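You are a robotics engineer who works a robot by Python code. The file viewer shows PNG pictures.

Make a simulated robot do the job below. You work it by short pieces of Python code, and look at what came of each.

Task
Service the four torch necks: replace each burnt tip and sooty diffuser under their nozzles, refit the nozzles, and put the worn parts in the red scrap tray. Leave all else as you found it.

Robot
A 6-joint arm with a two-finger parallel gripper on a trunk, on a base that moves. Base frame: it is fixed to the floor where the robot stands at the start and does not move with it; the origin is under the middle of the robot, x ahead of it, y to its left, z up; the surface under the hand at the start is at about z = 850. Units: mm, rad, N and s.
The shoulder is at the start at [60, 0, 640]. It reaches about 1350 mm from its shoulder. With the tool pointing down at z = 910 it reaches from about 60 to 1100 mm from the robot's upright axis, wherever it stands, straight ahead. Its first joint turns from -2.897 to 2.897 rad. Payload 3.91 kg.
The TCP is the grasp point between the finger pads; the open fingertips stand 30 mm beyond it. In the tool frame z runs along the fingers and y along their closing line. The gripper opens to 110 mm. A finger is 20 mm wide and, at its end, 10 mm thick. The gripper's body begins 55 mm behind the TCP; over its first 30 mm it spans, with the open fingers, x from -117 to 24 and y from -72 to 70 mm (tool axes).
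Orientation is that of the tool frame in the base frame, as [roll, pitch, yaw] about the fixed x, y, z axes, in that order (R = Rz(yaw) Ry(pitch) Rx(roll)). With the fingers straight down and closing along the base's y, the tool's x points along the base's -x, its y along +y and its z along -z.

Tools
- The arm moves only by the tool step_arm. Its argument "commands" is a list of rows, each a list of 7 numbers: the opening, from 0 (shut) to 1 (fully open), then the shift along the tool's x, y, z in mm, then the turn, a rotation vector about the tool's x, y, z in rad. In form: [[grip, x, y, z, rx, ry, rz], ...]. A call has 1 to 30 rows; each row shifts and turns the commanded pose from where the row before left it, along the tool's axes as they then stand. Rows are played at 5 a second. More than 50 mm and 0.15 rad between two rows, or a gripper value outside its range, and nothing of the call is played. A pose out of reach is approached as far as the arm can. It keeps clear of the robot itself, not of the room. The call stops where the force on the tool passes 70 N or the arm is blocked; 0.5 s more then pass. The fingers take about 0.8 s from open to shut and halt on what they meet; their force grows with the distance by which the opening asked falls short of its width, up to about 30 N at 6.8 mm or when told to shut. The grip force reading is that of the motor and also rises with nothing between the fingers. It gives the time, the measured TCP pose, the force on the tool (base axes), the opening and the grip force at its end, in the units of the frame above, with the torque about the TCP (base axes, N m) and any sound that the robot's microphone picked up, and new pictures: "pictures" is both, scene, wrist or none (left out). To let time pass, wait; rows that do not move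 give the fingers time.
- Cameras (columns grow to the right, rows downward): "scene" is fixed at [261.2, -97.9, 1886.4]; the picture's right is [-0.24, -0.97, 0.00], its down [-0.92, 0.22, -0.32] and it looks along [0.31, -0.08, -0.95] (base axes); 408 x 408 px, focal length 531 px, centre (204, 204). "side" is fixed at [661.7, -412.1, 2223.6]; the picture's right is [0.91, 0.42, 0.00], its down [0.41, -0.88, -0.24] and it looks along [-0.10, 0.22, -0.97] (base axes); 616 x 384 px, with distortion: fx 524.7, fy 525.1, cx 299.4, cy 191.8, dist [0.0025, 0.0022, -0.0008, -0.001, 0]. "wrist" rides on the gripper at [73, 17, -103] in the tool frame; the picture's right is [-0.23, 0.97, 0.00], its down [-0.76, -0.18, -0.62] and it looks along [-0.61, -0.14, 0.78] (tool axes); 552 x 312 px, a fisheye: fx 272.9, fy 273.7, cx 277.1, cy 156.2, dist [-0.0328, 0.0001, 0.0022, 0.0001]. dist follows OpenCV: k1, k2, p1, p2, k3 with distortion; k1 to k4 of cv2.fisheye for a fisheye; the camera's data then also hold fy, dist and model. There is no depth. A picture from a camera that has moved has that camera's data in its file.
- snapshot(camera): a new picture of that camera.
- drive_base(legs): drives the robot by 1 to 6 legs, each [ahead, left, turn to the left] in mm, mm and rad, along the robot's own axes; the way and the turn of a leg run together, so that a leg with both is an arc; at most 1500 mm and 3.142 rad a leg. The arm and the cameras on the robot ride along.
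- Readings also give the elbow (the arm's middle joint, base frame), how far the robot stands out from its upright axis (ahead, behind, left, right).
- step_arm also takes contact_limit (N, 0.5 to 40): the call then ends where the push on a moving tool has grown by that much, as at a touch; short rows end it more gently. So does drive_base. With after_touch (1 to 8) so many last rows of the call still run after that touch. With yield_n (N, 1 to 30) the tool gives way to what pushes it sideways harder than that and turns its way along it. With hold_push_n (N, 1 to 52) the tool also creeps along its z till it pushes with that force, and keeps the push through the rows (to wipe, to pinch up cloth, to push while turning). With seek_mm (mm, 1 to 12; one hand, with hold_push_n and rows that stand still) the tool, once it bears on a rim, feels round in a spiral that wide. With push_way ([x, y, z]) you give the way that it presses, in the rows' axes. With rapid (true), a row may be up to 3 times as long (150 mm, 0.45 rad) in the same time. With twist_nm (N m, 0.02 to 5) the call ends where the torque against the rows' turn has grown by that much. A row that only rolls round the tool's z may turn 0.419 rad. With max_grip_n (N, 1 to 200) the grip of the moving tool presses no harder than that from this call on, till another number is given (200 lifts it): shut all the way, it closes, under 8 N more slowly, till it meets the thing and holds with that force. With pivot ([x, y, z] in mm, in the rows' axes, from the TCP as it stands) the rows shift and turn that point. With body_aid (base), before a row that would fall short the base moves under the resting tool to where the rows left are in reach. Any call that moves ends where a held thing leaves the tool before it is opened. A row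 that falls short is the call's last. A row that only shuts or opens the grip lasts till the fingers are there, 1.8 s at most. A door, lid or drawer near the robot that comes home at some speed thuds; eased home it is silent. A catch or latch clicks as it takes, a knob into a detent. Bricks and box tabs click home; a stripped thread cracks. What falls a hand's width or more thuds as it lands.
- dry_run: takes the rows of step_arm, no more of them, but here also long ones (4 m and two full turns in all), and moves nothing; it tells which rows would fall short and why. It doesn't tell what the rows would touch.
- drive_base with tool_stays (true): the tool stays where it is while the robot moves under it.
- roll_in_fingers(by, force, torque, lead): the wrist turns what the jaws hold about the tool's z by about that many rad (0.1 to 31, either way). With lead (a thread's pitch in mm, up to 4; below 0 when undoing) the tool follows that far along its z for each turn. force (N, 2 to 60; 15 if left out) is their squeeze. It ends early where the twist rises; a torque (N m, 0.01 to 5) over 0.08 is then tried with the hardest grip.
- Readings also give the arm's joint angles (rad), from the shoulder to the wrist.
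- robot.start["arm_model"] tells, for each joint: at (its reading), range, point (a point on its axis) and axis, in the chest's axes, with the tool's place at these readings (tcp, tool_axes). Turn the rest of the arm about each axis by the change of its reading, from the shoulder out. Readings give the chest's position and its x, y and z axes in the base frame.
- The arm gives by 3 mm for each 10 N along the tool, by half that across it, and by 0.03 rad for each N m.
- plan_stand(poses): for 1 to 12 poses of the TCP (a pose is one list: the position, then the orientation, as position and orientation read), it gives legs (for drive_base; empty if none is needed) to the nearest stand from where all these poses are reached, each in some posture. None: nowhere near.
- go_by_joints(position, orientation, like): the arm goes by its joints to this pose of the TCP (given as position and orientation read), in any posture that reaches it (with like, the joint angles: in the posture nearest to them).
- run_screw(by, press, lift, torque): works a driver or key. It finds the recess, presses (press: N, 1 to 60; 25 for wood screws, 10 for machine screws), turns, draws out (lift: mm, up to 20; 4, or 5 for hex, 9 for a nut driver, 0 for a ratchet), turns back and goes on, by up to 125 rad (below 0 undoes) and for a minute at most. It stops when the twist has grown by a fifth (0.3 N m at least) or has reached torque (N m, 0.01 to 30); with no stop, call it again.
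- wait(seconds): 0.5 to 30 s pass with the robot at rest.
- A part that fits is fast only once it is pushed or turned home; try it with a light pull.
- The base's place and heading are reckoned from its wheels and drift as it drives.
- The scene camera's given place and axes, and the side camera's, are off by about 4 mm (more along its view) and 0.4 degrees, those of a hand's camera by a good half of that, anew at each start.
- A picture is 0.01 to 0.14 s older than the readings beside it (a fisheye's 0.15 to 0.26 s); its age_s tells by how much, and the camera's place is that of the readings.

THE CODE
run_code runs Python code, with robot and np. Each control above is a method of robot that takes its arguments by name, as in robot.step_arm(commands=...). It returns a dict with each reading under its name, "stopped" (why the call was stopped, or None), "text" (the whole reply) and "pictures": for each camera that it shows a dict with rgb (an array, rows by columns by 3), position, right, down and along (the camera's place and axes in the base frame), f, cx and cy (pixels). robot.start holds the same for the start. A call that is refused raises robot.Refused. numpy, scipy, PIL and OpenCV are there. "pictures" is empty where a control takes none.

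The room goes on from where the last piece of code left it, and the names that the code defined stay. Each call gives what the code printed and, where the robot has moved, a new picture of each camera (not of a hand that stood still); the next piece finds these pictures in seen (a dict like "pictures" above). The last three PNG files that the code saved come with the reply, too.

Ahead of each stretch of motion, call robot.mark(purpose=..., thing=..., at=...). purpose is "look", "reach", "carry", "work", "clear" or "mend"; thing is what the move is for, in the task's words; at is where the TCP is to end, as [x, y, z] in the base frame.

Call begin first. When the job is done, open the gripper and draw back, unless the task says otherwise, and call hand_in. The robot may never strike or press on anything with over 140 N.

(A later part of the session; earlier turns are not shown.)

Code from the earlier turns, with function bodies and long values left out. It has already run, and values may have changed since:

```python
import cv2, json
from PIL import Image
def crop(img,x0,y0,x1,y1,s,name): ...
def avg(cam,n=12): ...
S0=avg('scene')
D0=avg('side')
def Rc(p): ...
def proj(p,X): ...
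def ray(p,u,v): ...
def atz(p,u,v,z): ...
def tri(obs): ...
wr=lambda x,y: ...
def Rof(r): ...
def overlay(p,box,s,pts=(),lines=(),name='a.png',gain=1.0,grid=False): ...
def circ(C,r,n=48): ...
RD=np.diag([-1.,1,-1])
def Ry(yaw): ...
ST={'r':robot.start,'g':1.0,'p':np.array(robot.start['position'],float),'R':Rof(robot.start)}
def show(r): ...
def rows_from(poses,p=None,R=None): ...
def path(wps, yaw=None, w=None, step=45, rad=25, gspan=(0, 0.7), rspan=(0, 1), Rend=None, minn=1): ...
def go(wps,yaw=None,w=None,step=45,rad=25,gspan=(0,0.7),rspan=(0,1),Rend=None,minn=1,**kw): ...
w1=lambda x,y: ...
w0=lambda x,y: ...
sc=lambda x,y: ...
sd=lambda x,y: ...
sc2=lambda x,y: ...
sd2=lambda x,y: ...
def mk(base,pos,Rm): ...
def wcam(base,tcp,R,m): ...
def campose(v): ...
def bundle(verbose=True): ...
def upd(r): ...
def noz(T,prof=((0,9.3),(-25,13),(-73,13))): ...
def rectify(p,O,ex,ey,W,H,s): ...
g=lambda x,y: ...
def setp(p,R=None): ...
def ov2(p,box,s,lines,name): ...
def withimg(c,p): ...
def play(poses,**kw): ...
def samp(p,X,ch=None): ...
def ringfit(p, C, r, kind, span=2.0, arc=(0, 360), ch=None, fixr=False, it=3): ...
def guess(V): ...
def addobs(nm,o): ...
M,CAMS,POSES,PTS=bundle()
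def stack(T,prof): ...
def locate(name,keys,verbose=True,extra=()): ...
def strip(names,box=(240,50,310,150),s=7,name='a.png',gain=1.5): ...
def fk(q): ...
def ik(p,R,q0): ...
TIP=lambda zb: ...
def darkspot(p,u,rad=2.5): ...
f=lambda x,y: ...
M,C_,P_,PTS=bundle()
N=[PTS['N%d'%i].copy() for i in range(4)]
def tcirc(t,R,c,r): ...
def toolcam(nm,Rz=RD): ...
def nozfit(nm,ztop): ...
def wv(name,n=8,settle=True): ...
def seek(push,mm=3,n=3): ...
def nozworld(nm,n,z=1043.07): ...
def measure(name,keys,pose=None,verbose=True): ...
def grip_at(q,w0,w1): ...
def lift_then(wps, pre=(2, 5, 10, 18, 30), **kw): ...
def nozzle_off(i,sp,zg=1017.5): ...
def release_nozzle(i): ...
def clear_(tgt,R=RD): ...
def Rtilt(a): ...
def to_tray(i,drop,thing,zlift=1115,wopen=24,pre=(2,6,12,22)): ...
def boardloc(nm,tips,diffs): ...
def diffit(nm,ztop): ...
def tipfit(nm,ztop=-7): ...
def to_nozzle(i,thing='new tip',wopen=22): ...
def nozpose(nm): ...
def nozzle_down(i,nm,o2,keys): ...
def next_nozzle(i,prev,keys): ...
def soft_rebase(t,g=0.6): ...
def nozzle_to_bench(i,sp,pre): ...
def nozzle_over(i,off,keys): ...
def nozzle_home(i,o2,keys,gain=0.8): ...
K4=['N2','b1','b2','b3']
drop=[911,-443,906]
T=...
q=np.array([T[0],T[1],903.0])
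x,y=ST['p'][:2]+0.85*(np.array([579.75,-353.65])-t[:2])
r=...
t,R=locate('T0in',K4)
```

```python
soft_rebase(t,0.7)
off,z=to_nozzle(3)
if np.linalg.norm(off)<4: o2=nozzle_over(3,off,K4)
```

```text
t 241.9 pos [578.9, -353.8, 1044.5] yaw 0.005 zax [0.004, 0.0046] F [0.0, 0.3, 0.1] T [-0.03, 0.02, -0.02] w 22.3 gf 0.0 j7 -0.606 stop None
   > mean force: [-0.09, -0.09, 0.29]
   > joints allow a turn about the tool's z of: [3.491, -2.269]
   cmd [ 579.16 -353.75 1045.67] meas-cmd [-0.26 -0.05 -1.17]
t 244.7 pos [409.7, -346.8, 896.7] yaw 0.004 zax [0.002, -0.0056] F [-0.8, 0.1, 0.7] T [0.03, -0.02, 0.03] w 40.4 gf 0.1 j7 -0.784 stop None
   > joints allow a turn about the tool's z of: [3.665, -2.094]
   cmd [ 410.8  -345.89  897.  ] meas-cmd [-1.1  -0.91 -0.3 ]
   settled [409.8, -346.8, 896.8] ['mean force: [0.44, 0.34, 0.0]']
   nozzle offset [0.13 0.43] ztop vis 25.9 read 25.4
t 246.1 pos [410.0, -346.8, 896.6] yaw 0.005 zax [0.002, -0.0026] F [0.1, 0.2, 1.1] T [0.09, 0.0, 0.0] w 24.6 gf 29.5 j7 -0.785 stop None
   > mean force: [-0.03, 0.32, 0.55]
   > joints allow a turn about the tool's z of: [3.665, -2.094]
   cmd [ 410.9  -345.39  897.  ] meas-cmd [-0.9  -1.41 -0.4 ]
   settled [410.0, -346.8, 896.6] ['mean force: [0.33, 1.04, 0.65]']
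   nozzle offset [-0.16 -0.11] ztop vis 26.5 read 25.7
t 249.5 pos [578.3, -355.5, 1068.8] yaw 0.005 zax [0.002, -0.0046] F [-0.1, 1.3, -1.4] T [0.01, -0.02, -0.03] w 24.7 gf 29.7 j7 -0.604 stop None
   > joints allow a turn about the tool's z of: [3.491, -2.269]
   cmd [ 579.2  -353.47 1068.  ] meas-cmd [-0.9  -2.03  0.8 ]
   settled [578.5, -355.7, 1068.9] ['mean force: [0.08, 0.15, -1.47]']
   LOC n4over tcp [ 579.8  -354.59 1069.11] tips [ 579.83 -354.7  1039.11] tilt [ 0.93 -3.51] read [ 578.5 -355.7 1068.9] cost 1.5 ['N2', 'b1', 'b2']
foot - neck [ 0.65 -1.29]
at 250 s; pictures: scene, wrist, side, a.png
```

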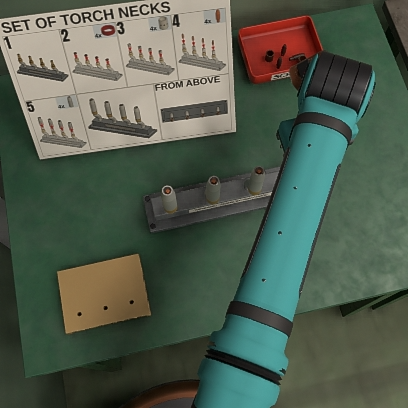

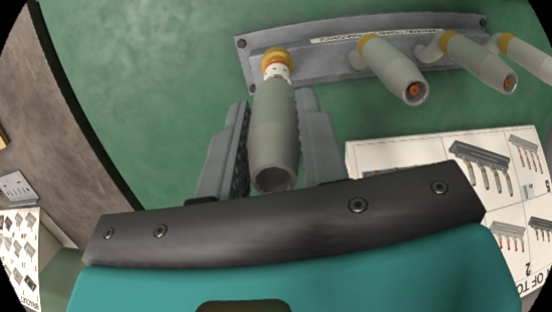

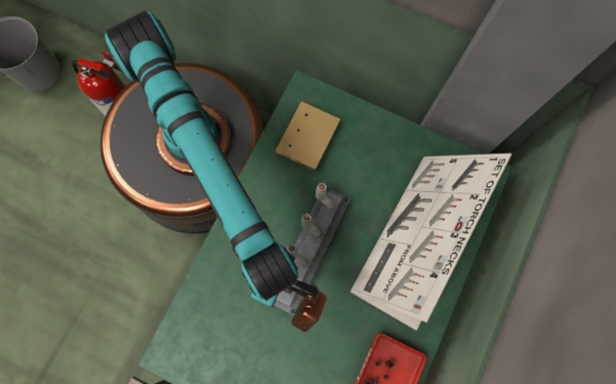

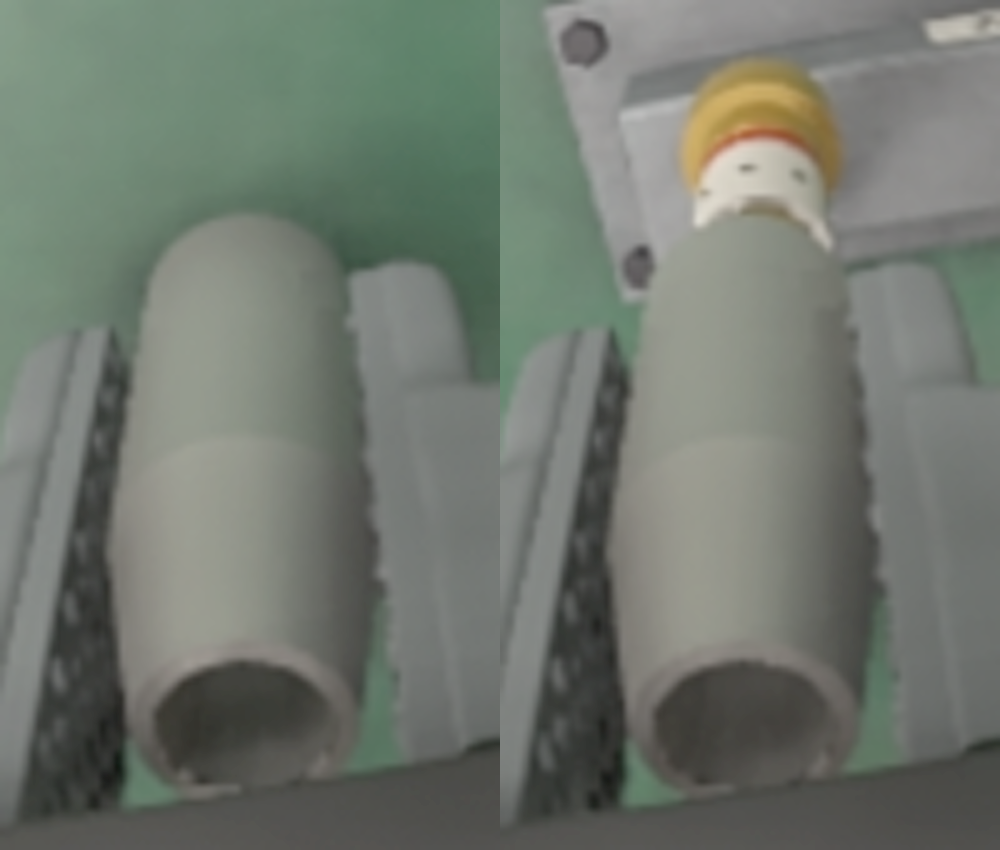

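```python
nozzle_home(3,o2,K4)
```

```text
t 253.6 pos [579.3, -352.5, 1021.4] yaw 0.003 zax [-0.001, -0.0056] F [-0.9, -0.9, -1.9] T [-0.07, 0.12, 0.0] w 24.7 gf 30.1 j7 -0.6 stop stopped in row 15: the force on the tool changed by as much as was asked; the commanded pose now lies on the row's line, as far along as the tool got
   > joints allow a turn about the tool's z of: [3.491, -2.269]
   > stopped in row 15: the force on the tool changed by as much as was asked; the commanded pose now lies on the row's line, as far along as the tool got
   cmd [ 578.68 -352.43 1021.4 ] meas-cmd [ 0.62 -0.07  0.  ]
t 255.3 pos [579.2, -352.7, 1016.3] yaw 0.003 zax [0.009, -0.0036] F [5.0, -3.2, 14.6] T [-0.11, -0.07, 0.01] w 24.7 gf 29.5 j7 -0.604 stop None
   > joints allow a turn about the tool's z of: [3.491, -2.269]
   > heard: snap
   cmd [ 578.68 -352.43 1008.9 ] meas-cmd [ 0.52 -0.27  7.4 ]
   settled [579.2, -352.7, 1016.3] ['mean force: [4.23, -2.78, 15.45]']
   LOC n4seat tcp [ 578.87 -352.97 1016.58] tips [ 579.12 -353.05  986.58] tilt [ 8.44 -2.58] read [ 579.2 -352.7 1016.3] cost 0.5 ['b1', 'b2']
   seated n4seat top [-0.67  0.73 -0.  ] bottom [  0.88   0.26 -74.  ] 0.06487006928254205 0.13200380538209008
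at 256 s; pictures: scene, wrist, side, a.png
```

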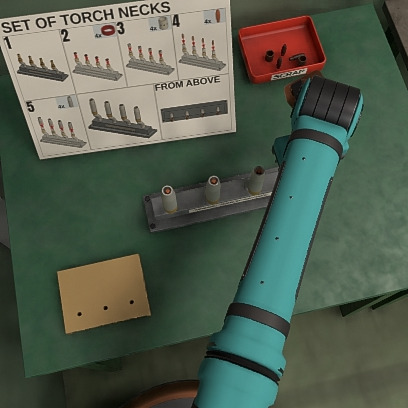

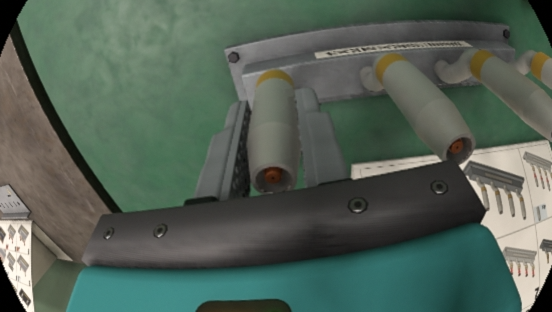

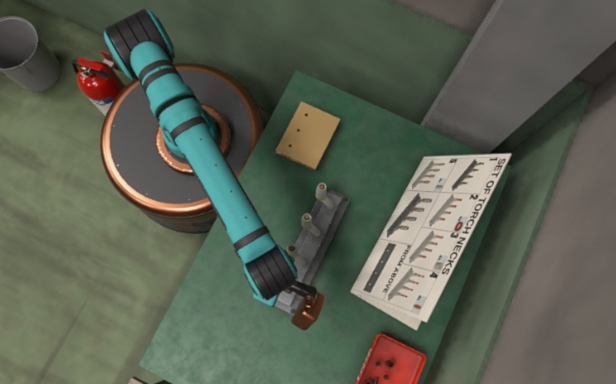

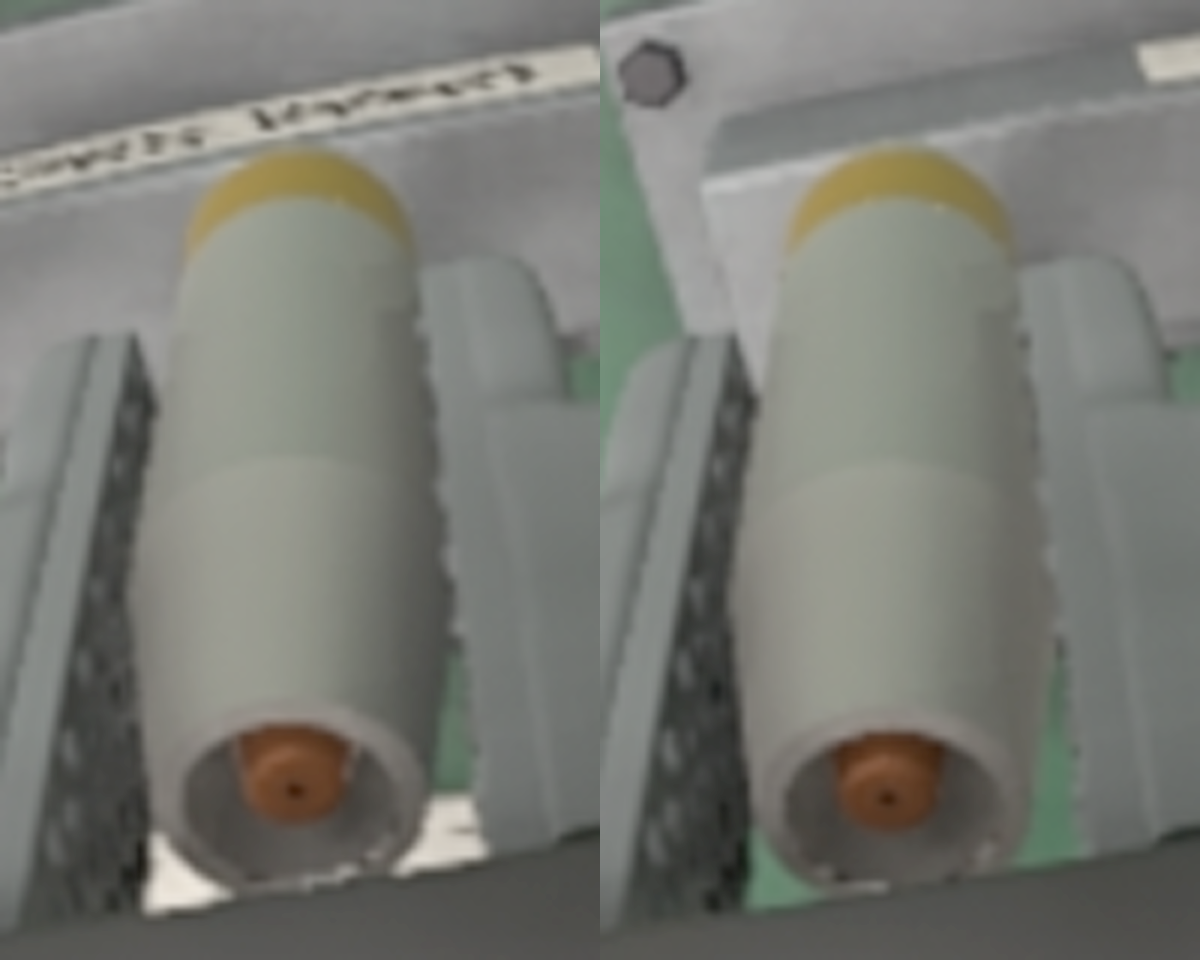

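```python
p=ST['p'].copy()
robot.mark(purpose='clear',thing='nozzle of neck 4',at=[480,-430,1180])
r=play([(p+[0,0,3],RD,0.0),(p+[0,0,5],RD,0.0),(p+[0,0,5],RD,42/110)])
r=go([[p[0],p[1],1130],[480,-430,1180]],rad=35,w=110,gspan=(0.5,1))
V=wv('end');S2=avg('scene',10);D2=avg('side',10)
def pair(a,b,box,s):
    x0,y0,x1,y1=box
    return [cv2.resize(i['rgb'][y0:y1,x0:x1],None,fx=s,fy=s,interpolation=cv2.INTER_CUBIC) for i in(a,b)]
Image.fromarray(np.vstack(pair(S0,S2,(135,145,325,240),6))).save('a.png')
crop(S2['rgb'],220,0,350,100,6,'b.png')
crop(V['rgb'],290,40,552,200,5,'c.png')
for nm,a,b in[('scene',S0,S2),('side',D0,D2)]:
    for i in range(4):
        ca=withimg(CAMS[nm],a);cb=withimg(CAMS[nm],b)
        print(nm,i,(ringfit(cb,N[i],8,'ridge',span=3,fixr=True)[0]-ringfit(ca,N[i],8,'ridge',span=3,fixr=True)[0])[:2])
```

```text
t 256.7 pos [578.3, -353.7, 1013.7] yaw 0.004 zax [0.0, -0.0006] F [0.3, 0.2, 0.4] T [0.02, -0.01, -0.05] w 41.8 gf 0.1 j7 -0.604 stop None
   > joints allow a turn about the tool's z of: [3.491, -2.269]
   cmd [ 578.68 -352.43 1013.9 ] meas-cmd [-0.38 -1.27 -0.2 ]
t 258.8 pos [481.2, -432.0, 1180.6] yaw 0.006 zax [0.002, -0.0026] F [0.7, 0.0, 0.3] T [-0.04, 0.0, 0.02] w 109.9 gf 0.1 j7 -0.805 stop None
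   > joints allow a turn about the tool's z of: [3.665, -2.094]
   cmd [ 480. -430. 1180.] meas-cmd [ 1.2 -2.   0.6]
   settled [481.2, -432.0, 1180.5] ['mean force: [-0.08, -0.52, -0.1]']
scene 0 [-0.1   0.29]
scene 1 [-0.39 -0.45]
scene 2 [0.05 0.06]
scene 3 [-0.53  0.23]
side 0 [-0.06  0.14]
side 1 [-0.37 -0.55]
side 2 [0.4  0.44]
side 3 [-0.86 -0.56]
at 259 s; pictures: scene, wrist, side, a.png, b.png, c.png
```

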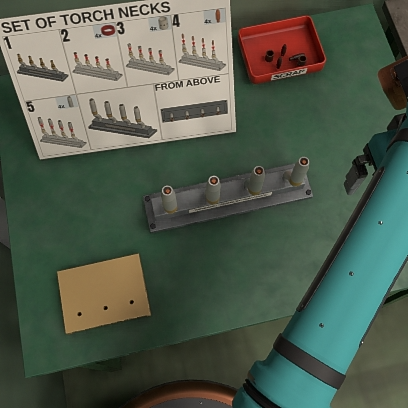

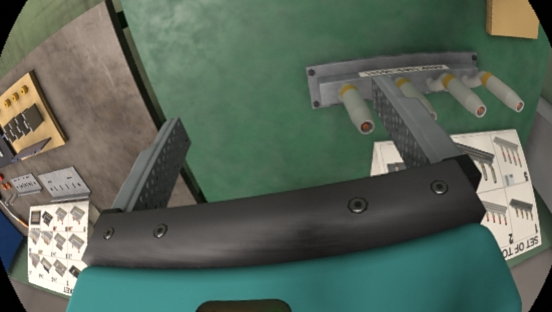

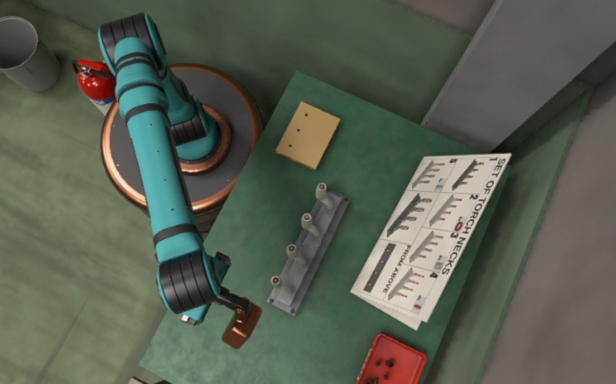

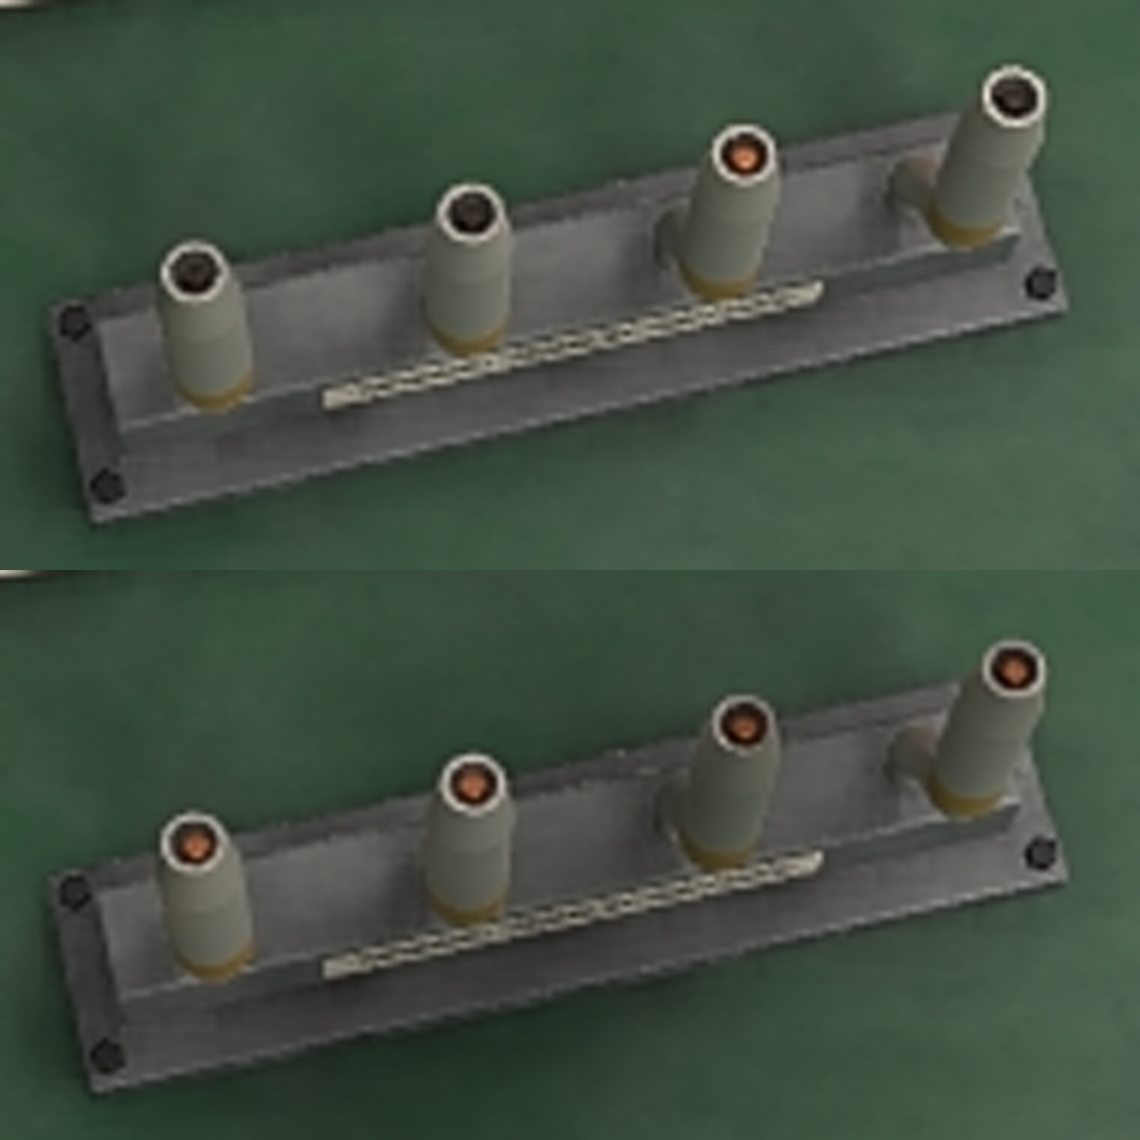

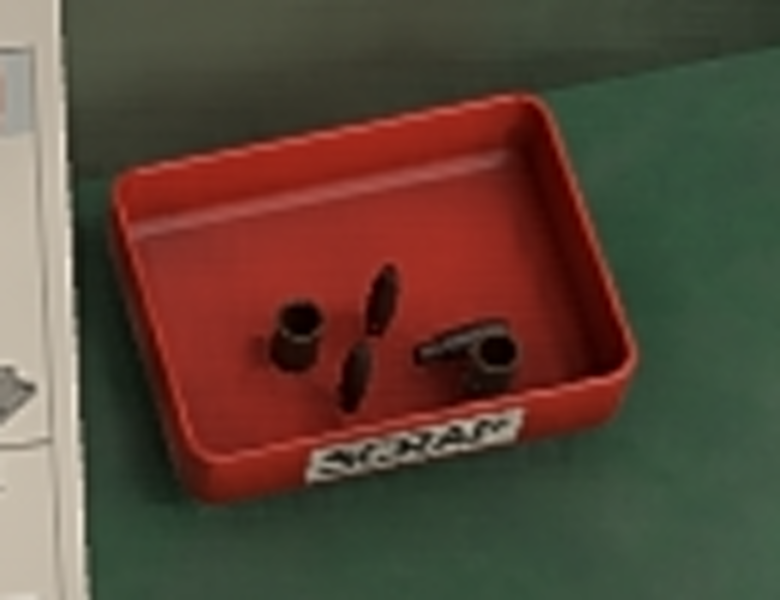

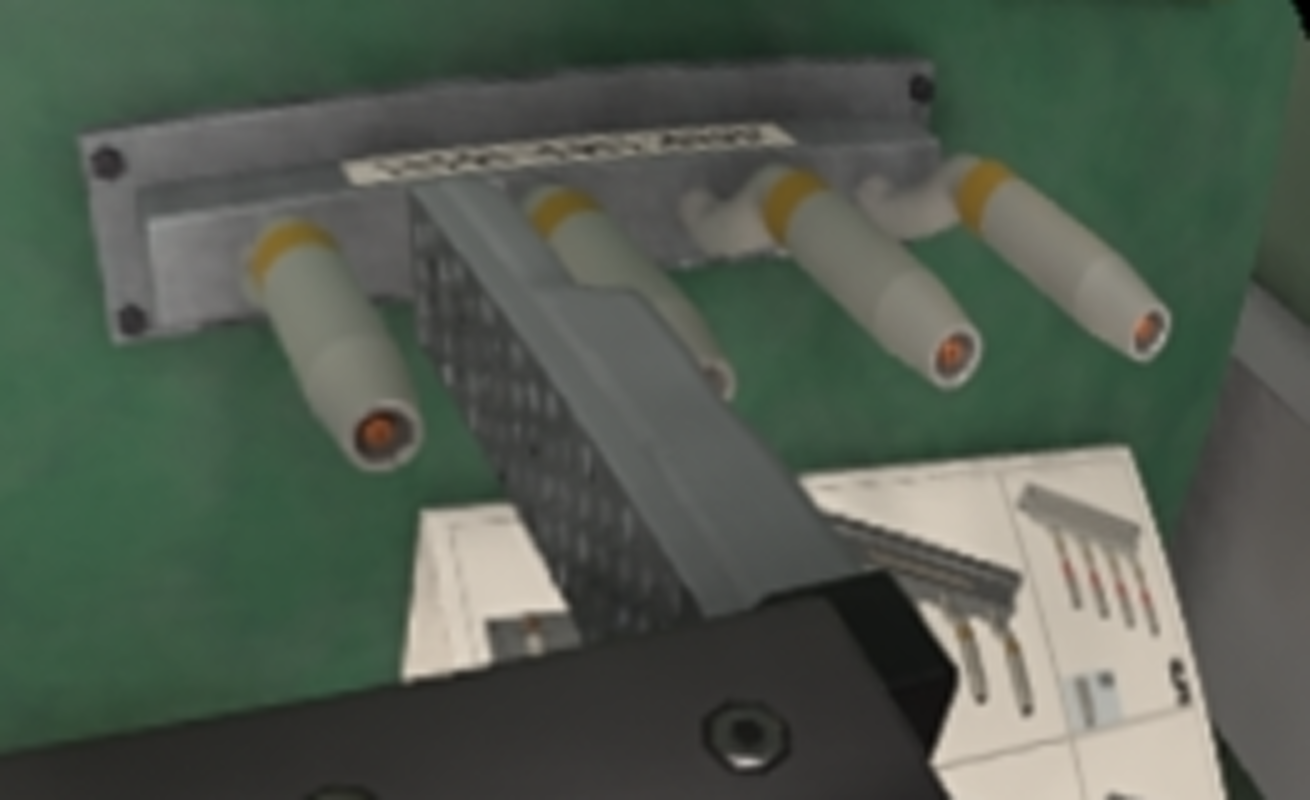

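Request:
hand_in()

```text
Handed in.
```

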